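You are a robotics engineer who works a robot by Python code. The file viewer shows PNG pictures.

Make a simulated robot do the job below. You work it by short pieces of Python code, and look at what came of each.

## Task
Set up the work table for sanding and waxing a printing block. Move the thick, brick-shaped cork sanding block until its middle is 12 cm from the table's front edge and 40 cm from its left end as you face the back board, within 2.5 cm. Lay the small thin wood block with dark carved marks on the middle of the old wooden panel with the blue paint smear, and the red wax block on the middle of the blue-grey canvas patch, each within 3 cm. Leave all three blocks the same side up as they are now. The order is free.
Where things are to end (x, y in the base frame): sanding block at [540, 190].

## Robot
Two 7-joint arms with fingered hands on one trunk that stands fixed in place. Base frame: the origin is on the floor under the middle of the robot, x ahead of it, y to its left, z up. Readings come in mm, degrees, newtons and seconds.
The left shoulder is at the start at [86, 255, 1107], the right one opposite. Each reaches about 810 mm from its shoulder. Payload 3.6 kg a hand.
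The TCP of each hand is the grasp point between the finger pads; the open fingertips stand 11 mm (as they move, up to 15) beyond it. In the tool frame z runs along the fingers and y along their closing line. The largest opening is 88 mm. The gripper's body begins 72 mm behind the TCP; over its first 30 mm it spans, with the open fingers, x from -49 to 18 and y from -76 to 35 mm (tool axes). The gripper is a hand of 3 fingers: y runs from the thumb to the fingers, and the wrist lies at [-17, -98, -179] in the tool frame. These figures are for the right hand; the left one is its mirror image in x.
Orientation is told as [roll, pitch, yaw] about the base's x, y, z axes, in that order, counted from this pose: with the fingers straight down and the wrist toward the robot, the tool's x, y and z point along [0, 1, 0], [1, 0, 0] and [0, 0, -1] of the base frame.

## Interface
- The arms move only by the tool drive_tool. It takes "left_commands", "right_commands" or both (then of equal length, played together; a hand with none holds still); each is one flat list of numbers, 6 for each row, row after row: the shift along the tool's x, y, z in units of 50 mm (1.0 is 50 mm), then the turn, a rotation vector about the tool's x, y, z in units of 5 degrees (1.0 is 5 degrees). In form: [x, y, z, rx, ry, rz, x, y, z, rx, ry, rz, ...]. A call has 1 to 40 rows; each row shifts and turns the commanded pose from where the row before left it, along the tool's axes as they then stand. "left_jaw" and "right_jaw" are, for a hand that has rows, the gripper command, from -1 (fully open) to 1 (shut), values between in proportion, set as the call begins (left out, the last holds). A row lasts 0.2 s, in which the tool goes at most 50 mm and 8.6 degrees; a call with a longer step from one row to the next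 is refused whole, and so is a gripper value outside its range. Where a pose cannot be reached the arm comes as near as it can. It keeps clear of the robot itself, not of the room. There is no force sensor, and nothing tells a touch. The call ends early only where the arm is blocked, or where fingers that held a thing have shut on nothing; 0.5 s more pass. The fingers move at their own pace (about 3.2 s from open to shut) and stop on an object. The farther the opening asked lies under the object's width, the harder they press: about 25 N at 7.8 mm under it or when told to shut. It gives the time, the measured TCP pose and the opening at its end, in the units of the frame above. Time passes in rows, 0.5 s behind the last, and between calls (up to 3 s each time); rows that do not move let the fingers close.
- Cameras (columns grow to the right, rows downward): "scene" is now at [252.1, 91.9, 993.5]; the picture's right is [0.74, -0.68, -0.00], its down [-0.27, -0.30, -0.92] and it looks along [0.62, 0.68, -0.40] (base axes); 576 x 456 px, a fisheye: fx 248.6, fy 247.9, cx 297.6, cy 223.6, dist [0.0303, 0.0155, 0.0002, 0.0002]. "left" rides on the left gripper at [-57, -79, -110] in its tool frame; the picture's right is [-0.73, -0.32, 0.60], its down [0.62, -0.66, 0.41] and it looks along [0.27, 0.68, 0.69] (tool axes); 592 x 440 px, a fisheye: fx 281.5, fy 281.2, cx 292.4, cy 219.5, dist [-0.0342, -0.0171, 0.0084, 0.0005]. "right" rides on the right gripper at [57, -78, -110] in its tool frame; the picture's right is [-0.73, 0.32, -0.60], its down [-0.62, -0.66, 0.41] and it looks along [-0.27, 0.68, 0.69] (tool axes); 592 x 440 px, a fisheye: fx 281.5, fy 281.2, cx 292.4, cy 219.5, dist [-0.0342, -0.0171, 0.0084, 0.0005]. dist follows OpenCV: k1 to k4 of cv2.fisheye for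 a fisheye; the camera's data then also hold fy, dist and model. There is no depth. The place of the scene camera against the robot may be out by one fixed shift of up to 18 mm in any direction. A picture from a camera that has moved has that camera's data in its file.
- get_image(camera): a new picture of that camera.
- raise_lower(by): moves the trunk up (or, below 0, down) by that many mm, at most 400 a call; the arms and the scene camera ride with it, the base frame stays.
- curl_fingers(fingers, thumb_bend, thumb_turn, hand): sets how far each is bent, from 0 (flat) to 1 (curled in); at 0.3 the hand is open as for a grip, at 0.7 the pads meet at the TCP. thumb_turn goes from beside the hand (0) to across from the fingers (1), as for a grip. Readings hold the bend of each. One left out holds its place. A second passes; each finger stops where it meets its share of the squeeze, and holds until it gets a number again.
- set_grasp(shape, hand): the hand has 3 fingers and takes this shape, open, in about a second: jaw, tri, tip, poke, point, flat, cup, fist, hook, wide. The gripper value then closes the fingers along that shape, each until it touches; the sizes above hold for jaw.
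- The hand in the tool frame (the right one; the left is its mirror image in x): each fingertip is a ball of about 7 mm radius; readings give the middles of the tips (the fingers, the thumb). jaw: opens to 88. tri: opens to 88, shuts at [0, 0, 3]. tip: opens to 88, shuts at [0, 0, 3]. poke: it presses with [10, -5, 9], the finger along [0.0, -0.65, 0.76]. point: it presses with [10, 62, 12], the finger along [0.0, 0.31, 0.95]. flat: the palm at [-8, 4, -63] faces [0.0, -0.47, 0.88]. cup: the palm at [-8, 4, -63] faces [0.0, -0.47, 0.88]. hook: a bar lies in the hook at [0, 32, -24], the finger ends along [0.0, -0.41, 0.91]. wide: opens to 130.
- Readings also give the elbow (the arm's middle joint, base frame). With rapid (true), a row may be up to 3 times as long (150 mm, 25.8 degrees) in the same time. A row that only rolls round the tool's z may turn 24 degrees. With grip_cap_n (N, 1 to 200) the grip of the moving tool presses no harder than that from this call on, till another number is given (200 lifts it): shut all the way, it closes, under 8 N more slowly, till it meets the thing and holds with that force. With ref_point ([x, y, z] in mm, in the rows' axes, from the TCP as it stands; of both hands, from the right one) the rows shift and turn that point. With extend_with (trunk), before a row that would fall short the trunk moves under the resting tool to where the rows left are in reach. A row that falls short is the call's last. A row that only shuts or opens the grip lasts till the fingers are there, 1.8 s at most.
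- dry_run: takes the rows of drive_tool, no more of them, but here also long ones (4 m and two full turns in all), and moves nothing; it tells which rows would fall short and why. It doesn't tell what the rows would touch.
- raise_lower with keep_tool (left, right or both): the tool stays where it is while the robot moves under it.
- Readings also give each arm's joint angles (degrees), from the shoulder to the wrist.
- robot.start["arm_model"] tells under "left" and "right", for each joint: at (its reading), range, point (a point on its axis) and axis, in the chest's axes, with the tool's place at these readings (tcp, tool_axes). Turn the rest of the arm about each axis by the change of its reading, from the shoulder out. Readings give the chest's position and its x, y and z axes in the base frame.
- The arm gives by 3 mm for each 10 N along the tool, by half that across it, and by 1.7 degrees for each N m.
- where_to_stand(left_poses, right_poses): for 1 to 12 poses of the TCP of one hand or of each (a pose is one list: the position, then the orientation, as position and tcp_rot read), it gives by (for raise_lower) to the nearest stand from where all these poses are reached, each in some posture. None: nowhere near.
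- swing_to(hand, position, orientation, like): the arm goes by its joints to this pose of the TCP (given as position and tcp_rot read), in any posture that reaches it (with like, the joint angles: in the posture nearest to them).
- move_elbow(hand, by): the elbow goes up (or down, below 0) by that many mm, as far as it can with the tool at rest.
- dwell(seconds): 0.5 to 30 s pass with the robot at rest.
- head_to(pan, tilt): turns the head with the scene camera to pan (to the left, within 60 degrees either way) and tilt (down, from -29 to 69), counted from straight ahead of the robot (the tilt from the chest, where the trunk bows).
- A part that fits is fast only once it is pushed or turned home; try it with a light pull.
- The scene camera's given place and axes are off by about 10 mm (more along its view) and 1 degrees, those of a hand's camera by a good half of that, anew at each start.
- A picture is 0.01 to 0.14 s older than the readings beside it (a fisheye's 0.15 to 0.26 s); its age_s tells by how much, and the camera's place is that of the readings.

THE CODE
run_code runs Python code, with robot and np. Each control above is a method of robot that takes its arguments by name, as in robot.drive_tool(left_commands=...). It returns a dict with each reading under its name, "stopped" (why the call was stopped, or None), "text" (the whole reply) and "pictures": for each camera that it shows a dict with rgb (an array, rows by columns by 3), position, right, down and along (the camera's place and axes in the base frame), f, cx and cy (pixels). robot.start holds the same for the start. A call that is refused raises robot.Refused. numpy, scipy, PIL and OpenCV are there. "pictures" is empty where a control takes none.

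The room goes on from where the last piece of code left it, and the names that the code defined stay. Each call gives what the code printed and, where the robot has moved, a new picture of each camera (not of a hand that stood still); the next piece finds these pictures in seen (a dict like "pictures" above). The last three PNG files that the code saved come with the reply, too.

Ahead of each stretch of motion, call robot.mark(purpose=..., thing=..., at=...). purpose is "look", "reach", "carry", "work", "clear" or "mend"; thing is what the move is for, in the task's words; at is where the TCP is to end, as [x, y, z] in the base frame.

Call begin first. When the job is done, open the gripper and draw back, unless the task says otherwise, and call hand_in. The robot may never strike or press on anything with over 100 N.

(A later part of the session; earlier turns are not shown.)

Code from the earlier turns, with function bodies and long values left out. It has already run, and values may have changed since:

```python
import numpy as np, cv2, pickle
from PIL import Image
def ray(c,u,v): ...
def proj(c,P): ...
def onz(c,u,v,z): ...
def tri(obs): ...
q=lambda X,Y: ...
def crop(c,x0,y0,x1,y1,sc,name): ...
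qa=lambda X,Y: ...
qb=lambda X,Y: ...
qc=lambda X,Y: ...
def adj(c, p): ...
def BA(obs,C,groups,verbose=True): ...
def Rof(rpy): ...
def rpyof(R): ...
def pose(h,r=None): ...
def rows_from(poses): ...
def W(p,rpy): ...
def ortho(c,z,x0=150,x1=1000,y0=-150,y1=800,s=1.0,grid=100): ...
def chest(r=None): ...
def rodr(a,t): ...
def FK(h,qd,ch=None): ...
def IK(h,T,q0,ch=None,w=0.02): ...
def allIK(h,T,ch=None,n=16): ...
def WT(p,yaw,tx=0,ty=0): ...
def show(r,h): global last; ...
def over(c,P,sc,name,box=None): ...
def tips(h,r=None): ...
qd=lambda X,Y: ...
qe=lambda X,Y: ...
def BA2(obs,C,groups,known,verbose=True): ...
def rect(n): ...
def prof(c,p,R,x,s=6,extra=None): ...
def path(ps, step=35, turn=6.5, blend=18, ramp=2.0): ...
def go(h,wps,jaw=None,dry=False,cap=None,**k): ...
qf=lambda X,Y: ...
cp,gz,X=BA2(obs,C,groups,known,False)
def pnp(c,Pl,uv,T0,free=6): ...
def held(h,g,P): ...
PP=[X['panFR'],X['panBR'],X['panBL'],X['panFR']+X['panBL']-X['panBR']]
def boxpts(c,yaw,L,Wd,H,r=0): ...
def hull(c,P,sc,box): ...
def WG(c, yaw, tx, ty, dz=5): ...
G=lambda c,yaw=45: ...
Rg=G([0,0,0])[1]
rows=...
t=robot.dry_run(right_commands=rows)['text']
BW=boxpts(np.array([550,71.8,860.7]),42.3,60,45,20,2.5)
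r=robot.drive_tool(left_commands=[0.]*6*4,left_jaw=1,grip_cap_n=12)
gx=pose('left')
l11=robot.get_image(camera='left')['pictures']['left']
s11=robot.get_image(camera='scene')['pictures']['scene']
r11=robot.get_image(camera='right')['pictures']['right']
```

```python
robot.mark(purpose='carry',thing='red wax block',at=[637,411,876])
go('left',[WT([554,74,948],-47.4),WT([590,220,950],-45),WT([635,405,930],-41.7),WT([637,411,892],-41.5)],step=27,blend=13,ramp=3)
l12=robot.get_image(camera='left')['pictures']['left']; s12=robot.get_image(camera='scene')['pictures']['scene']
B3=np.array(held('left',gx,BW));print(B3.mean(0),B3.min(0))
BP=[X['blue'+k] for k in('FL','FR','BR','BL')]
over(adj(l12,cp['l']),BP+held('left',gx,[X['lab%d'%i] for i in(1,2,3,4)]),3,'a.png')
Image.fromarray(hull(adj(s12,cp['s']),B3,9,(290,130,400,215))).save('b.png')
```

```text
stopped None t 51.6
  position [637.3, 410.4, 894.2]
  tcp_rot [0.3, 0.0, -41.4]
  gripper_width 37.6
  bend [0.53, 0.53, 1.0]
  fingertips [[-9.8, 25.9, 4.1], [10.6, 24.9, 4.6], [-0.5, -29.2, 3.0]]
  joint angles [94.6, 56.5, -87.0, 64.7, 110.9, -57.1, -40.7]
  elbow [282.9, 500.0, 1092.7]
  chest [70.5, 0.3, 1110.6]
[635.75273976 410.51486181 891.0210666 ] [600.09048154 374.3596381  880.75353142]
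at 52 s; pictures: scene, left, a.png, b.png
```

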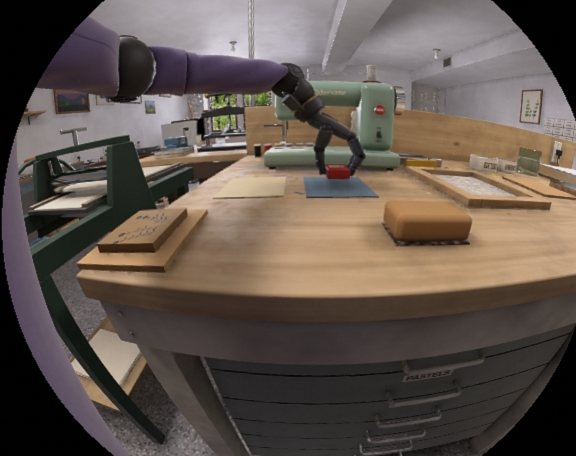

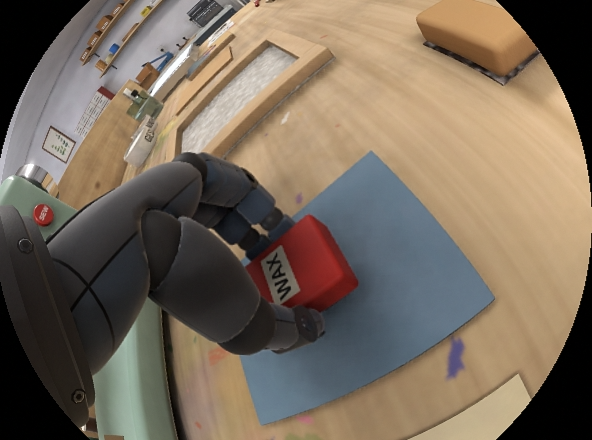

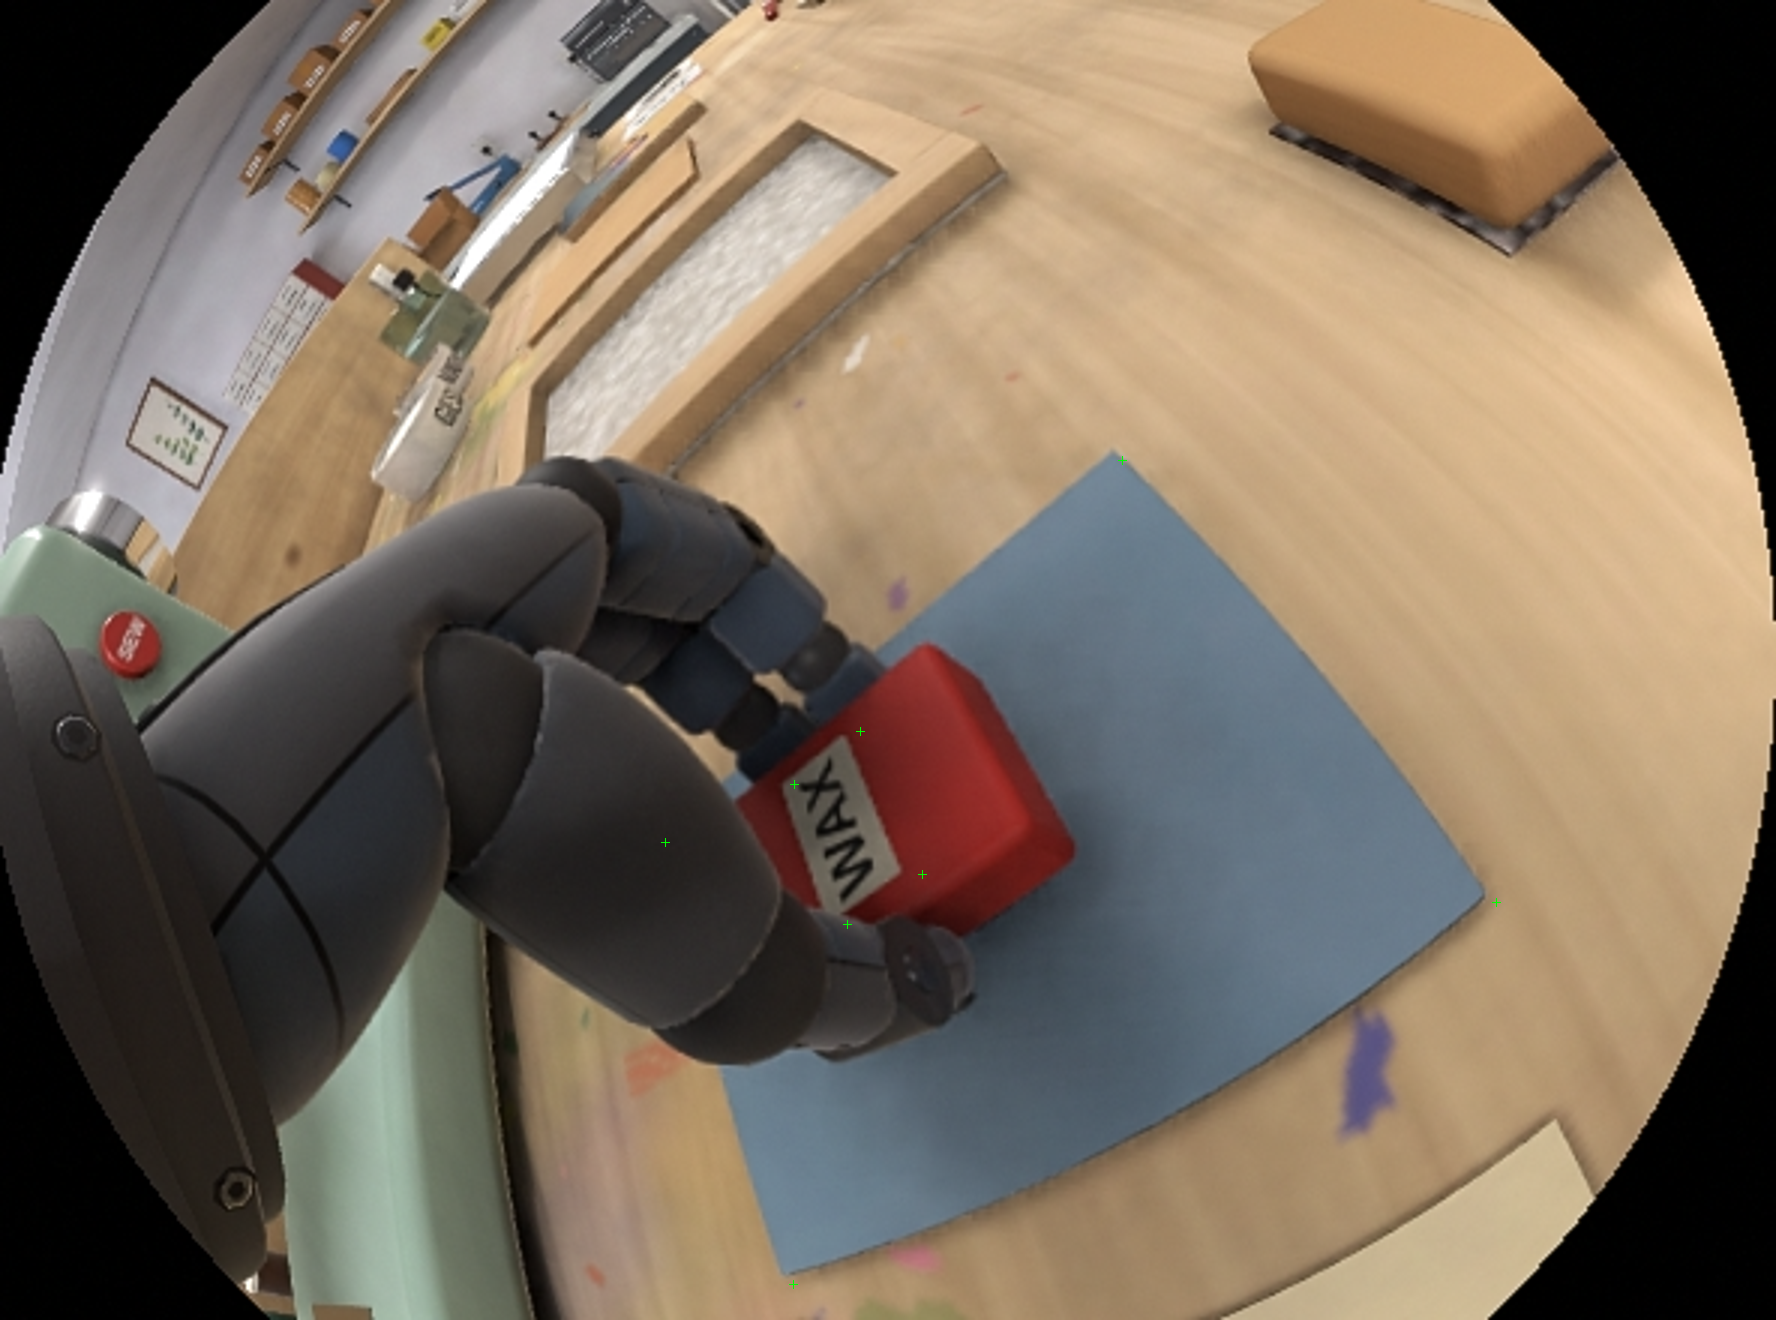

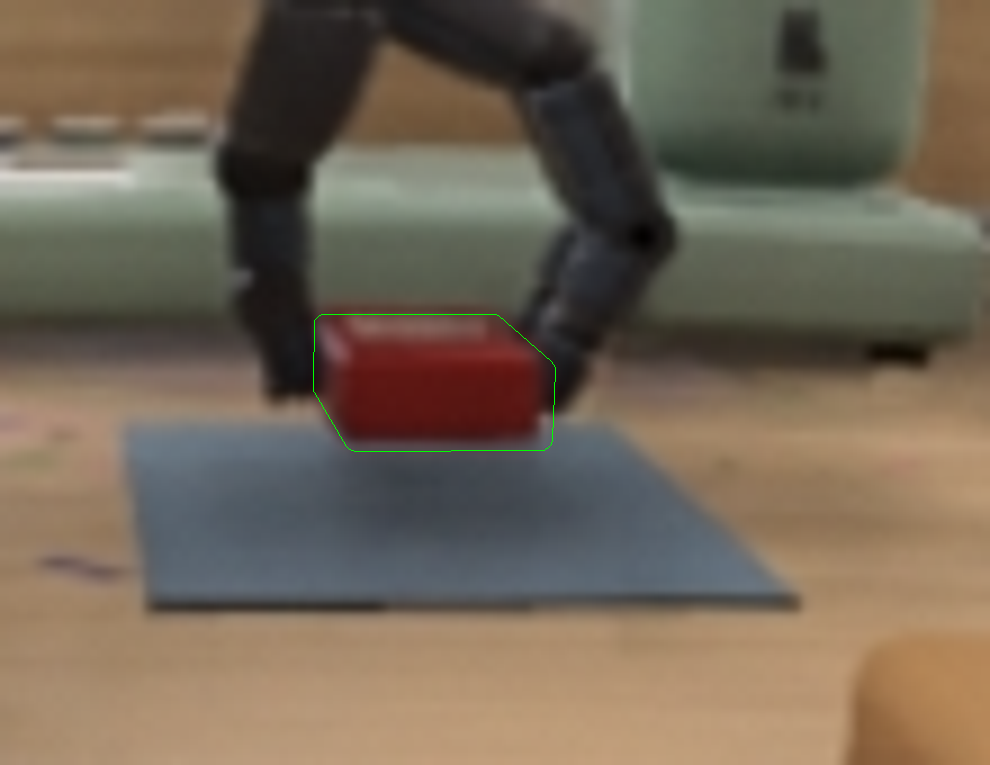

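```python
go('left',[WT([636.5,411,875],-41.5)],step=7,ramp=1.5)
s13=robot.get_image(camera='scene')['pictures']['scene']
Image.fromarray(hull(adj(s13,cp['s']),boxpts(np.array([635.6,411.8,862.2]),48,60,45,20,2.5),9,(290,130,400,215))).save('b.png')
```

```text
stopped None t 55.0
  position [635.8, 414.3, 876.1]
  tcp_rot [-0.2, 0.0, -41.5]
  gripper_width 37.6
  bend [0.53, 0.53, 1.0]
  fingertips [[-9.8, 25.9, 4.1], [10.6, 24.9, 4.6], [-0.5, -29.2, 3.0]]
  joint angles [92.0, 56.4, -86.4, 63.7, 111.7, -56.0, -42.6]
  elbow [279.8, 498.4, 1084.8]
  chest [70.5, 0.3, 1110.6]
at 55 s; pictures: scene, left, b.png
```

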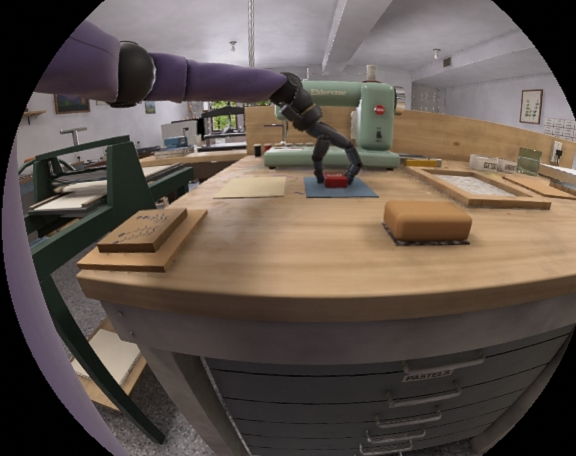

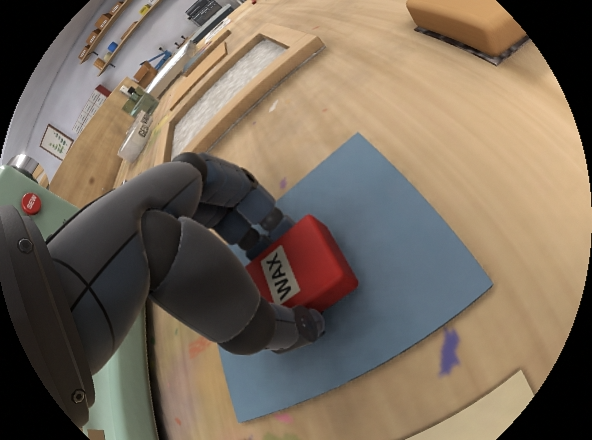

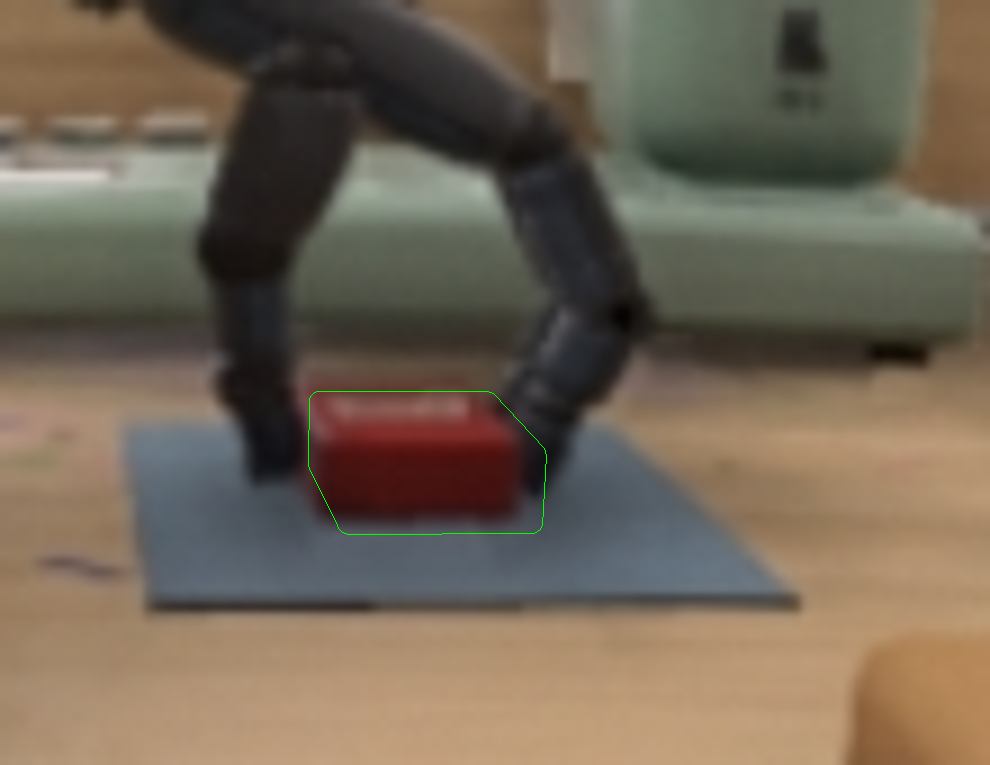

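```python
l13=robot.get_image(camera='left')['pictures']['left']
over(adj(l13,cp['l']),BP,3,'a.png')
over(adj(l11,cp['l']),[X['lab%d'%i] for i in(1,2,3,4)],5,'c.png',(220,190,380,340))
over(adj(s13,cp['s']),BP,9,'b.png',(290,130,400,215))
```

```text
at 57 s; pictures: a.png, c.png, b.png
```

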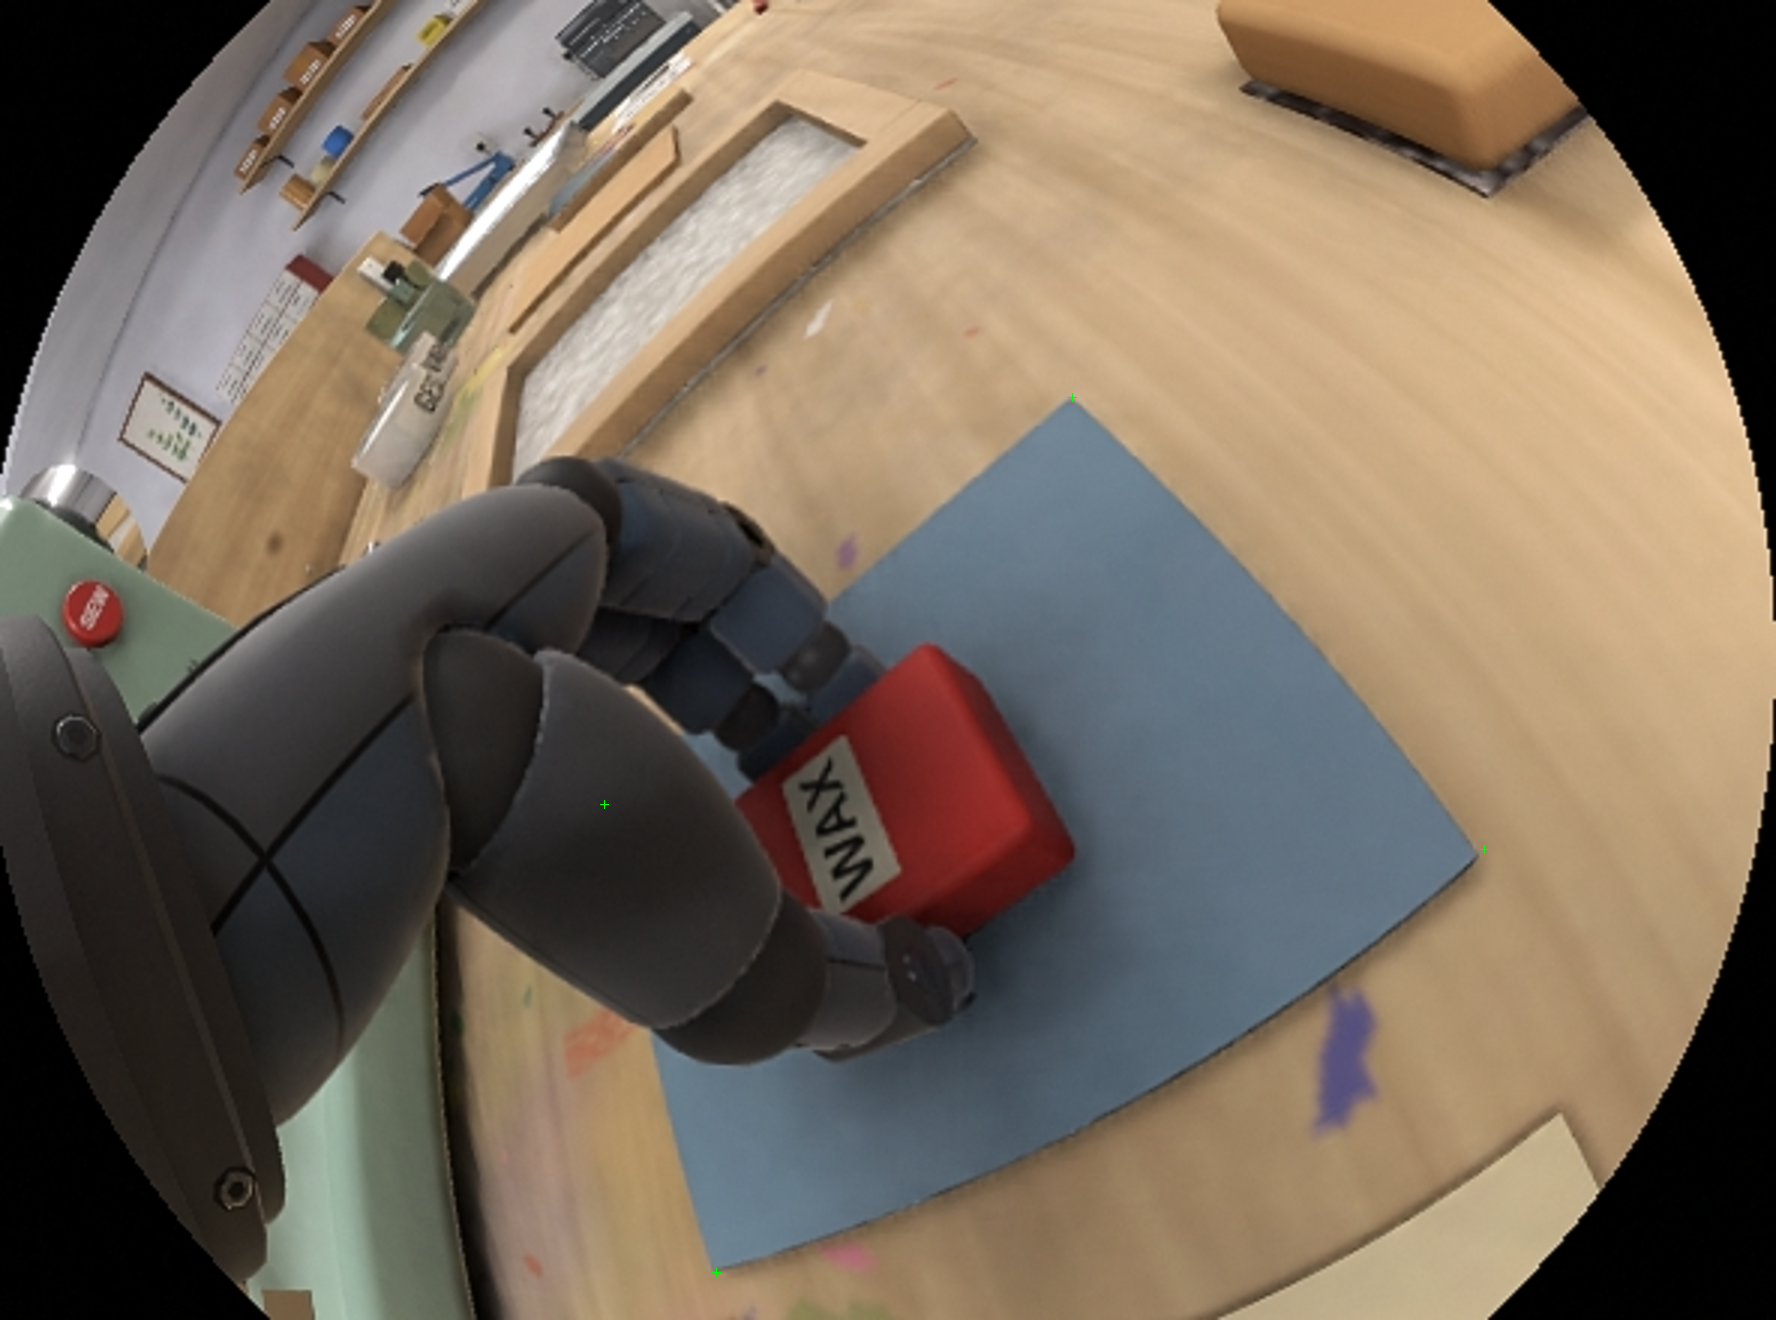

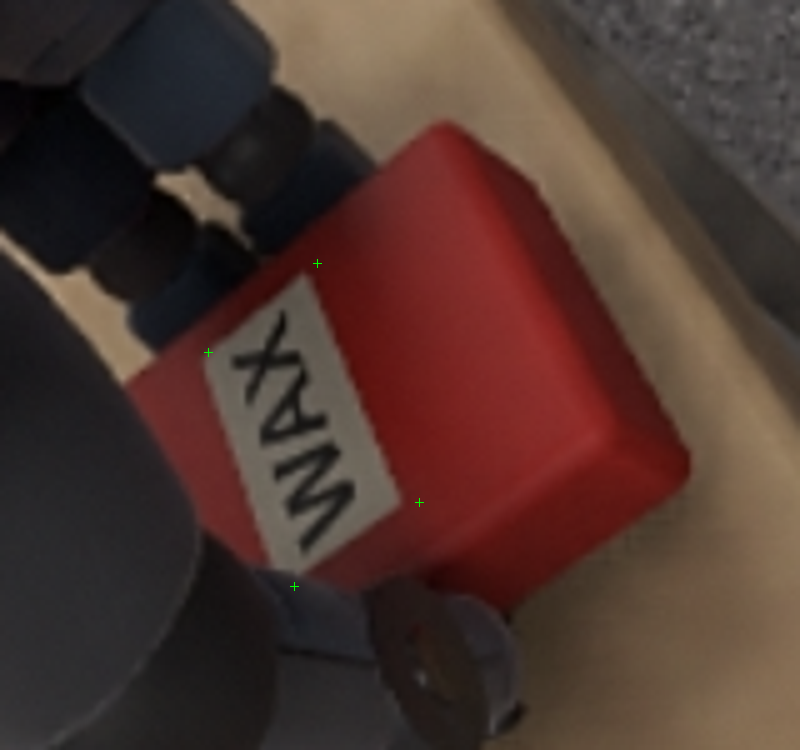

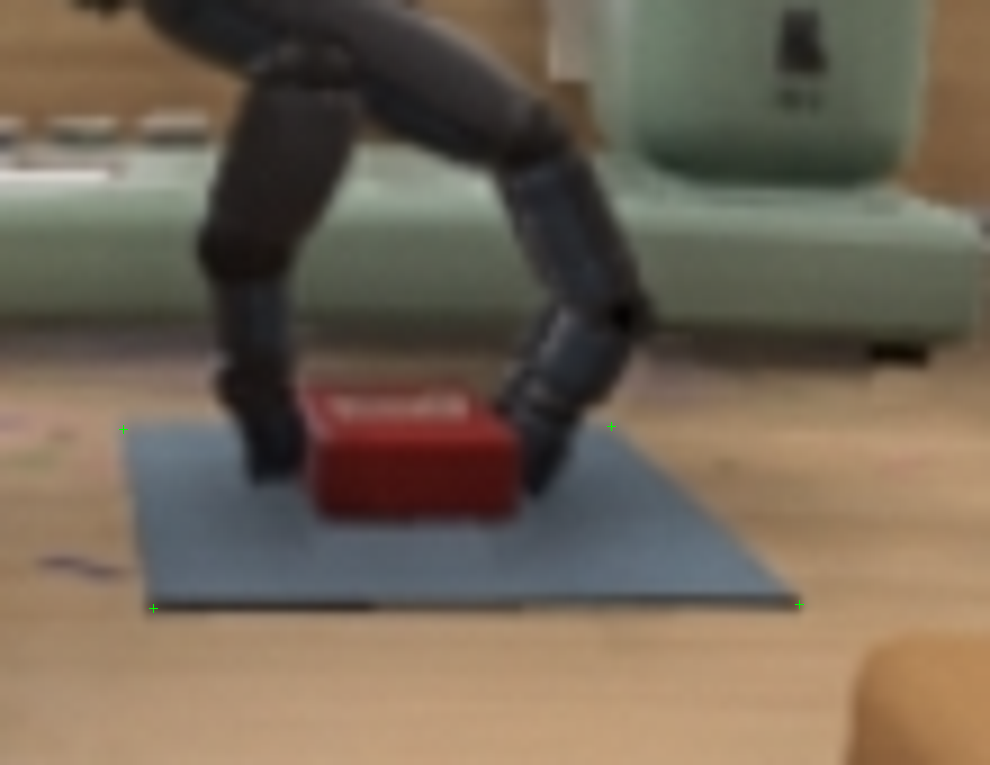

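```python
robot.mark(purpose='clear',thing='red wax block',at=[510,380,1030])
p,R=pose('left');p=p-[0,0,1]
rows=[0,0,1/50,0,0,0]+[0.]*6*3+rows_from(path([(p,R),WT([633,413,940],-41.5),WT([510,380,1030],-25)],step=26,blend=13,ramp=3))
t=robot.dry_run(left_commands=rows)['text'];print(t)
assert 'every row' in t
r=robot.drive_tool(left_commands=rows,left_jaw=-0.4);show(r,'left')
lf=robot.get_image(camera='left')['pictures']['left']; sf=robot.get_image(camera='scene')['pictures']['scene'];rf=robot.get_image(camera='right')['pictures']['right']
goals=[boxpts(np.array([635.6,411.8,862.2]),48,60,44,20,2.5),boxpts(np.array([540,190,862.]),-45,100,65,33,8),boxpts(np.array([278,425.7,867]),50.7,110,80,12,0.1)]
def multi(c,sc):
    im=np.array(Image.fromarray(c['rgb']).resize((c['rgb'].shape[1]*sc,c['rgb'].shape[0]*sc),Image.BICUBIC))
    for P in goals:
        uv=((proj(c,P)+.5)*sc-.5).round().astype(np.int32);cv2.polylines(im,[cv2.convexHull(uv)],True,(0,255,0),1)
    for P in PP+BP+[X[n] for n in('yelFR','yelFL','yelBR','frameFL','frameFR')]:
        cv2.drawMarker(im,tuple(((proj(c,P)+.5)*sc-.5).round().astype(int).tolist()),(0,255,255),cv2.MARKER_CROSS,9)
    return Image.fromarray(im)
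multi(adj(lf,cp['l']),3).save('a.png');multi(adj(sf,cp['s']),3).save('b.png')
```

```text
every row is in reach
left fingertips at the last pose, as now bent (base frame): [[529.0, 357.0, 1025.0], [538.0, 375.0, 1025.0], [483.0, 389.0, 1026.0]]
stopped None t 62.0
  position [507.1, 375.5, 1028.5]
  tcp_rot [0.1, -0.1, -25.3]
  gripper_width 87.2
  bend [0.29, 0.06, 0.98]
  fingertips [[-9.5, 52.7, 3.2], [9.9, 52.9, 2.6], [0.3, -53.1, 0.1]]
  joint angles [112.9, 78.9, -85.1, 110.0, 93.6, -68.7, 7.4]
  elbow [172.8, 554.7, 1129.9]
  chest [70.1, 0.5, 1108.4]
at 62 s; pictures: scene, left, a.png, b.png
```

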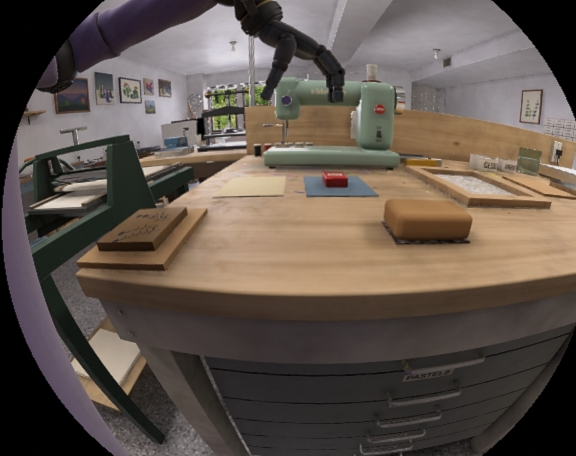

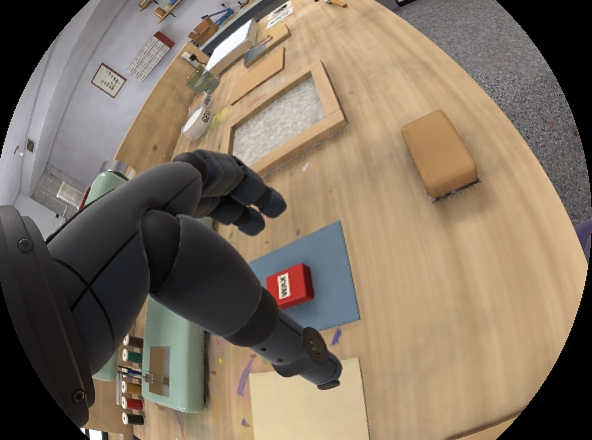

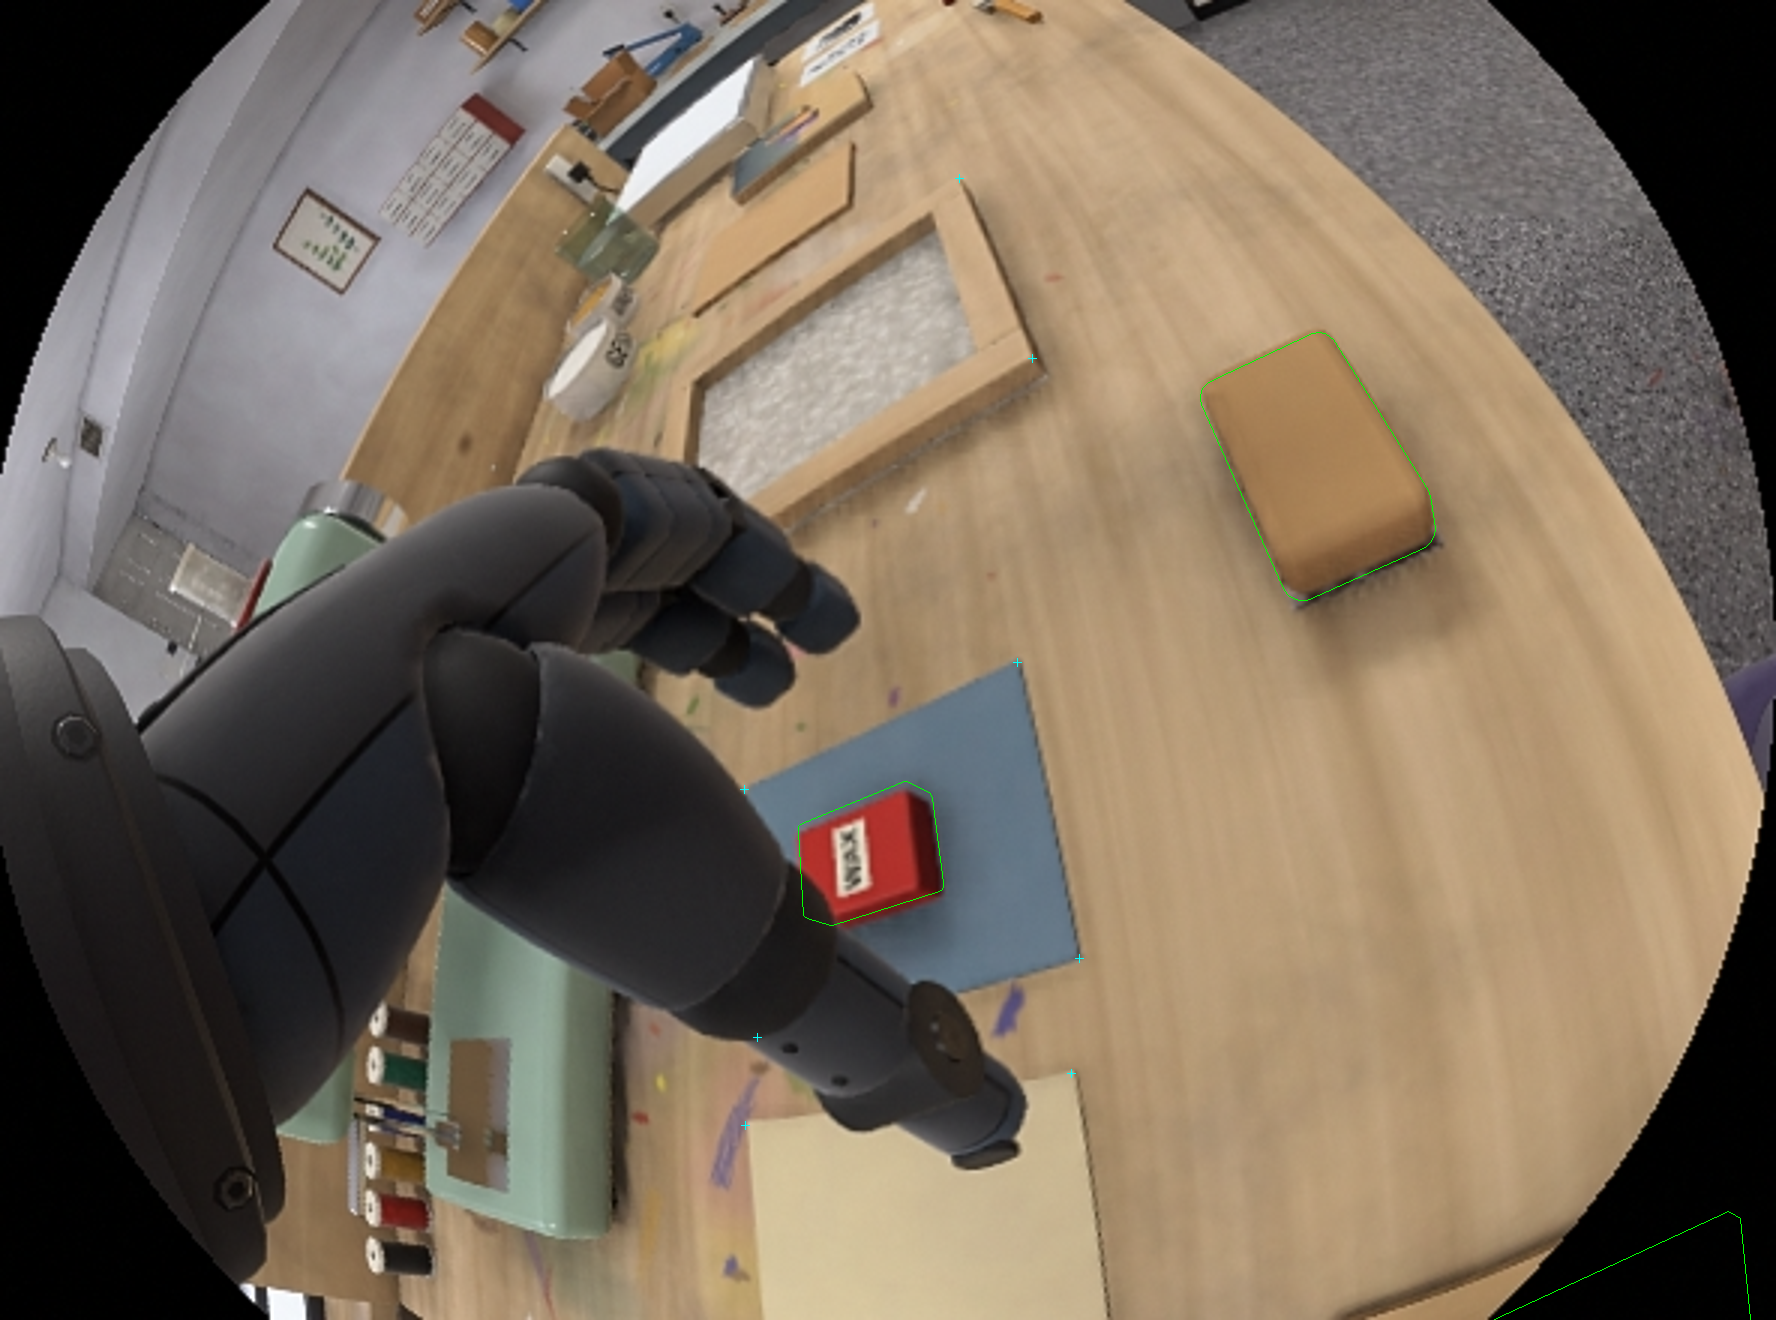

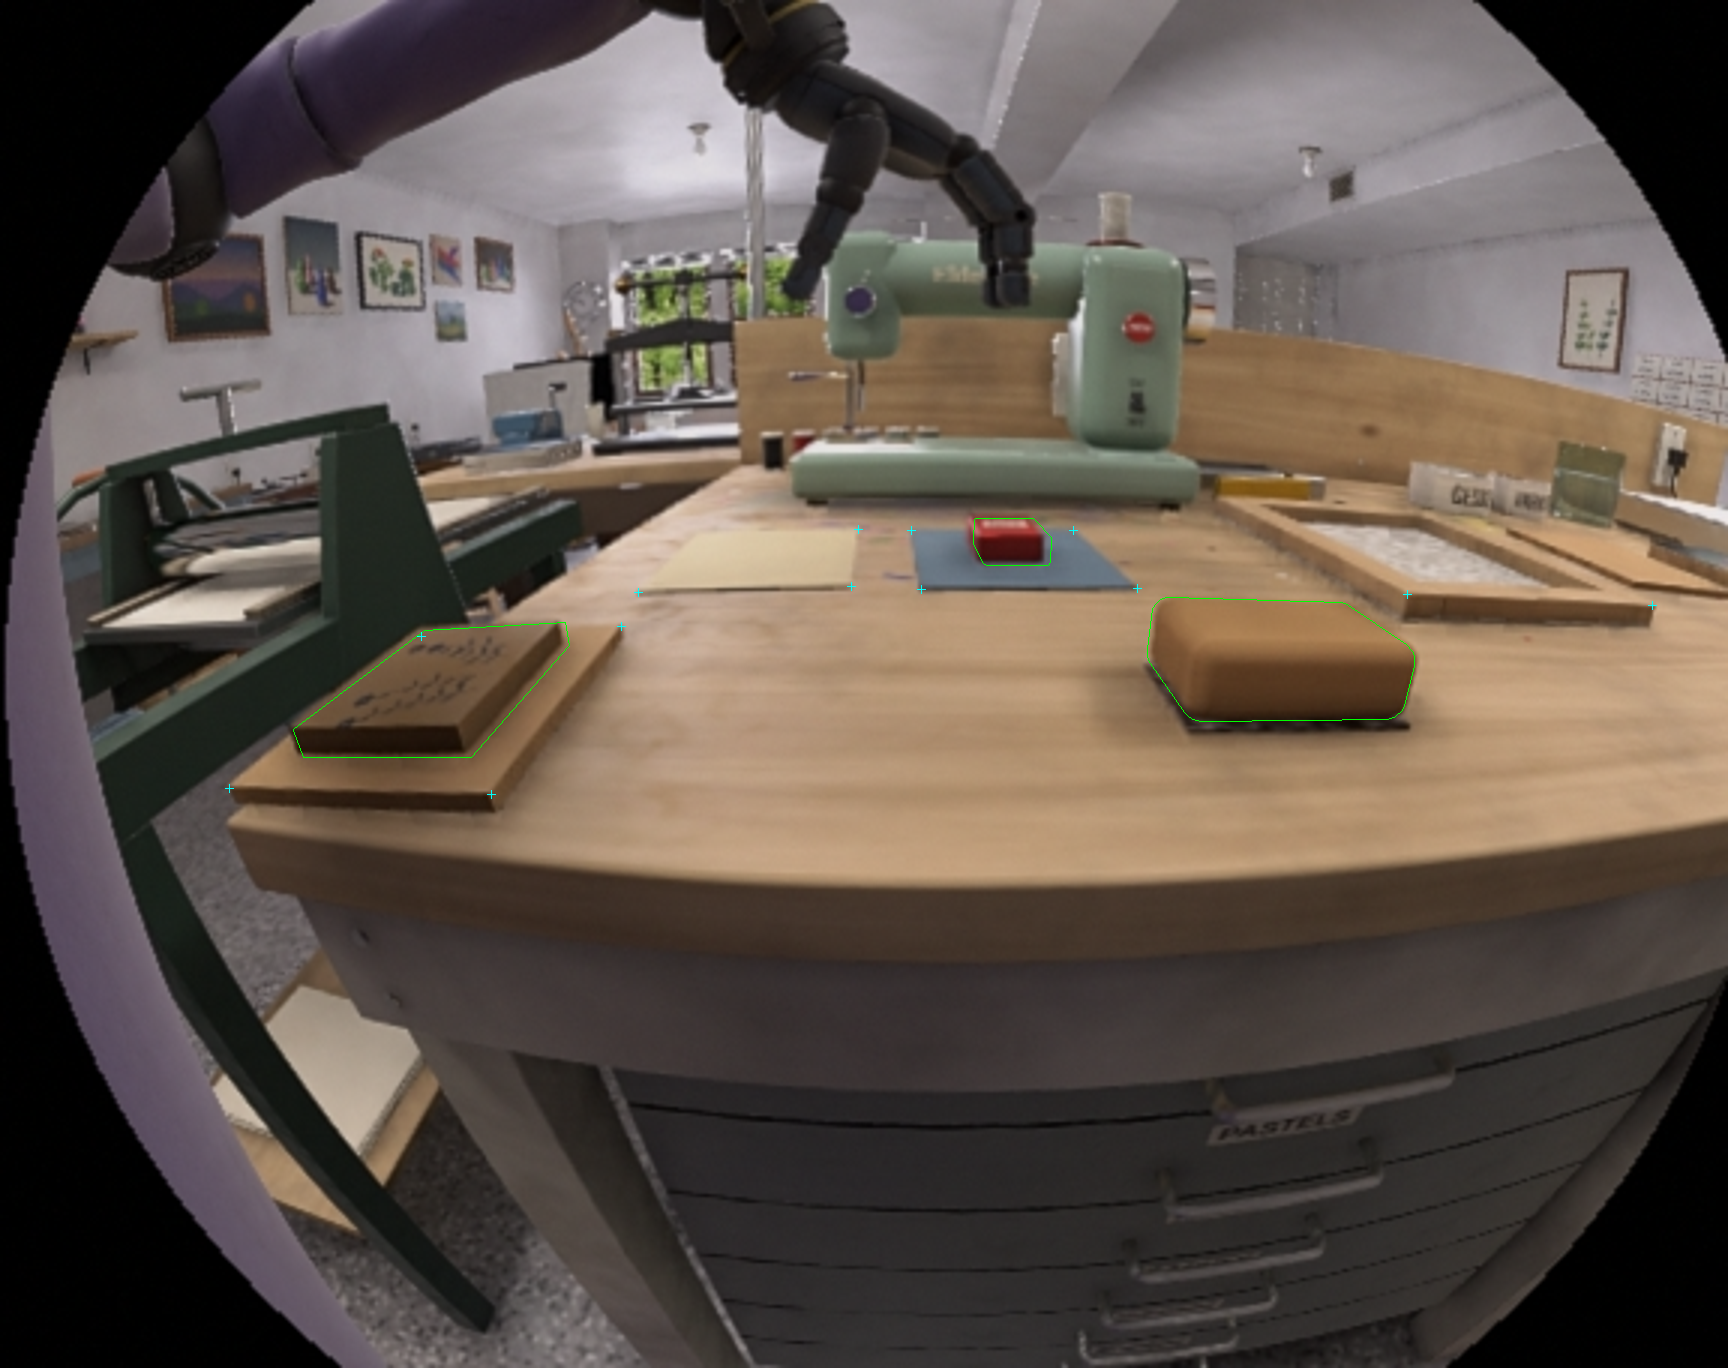

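Request:
hand_in()

```text
Handed in.
```

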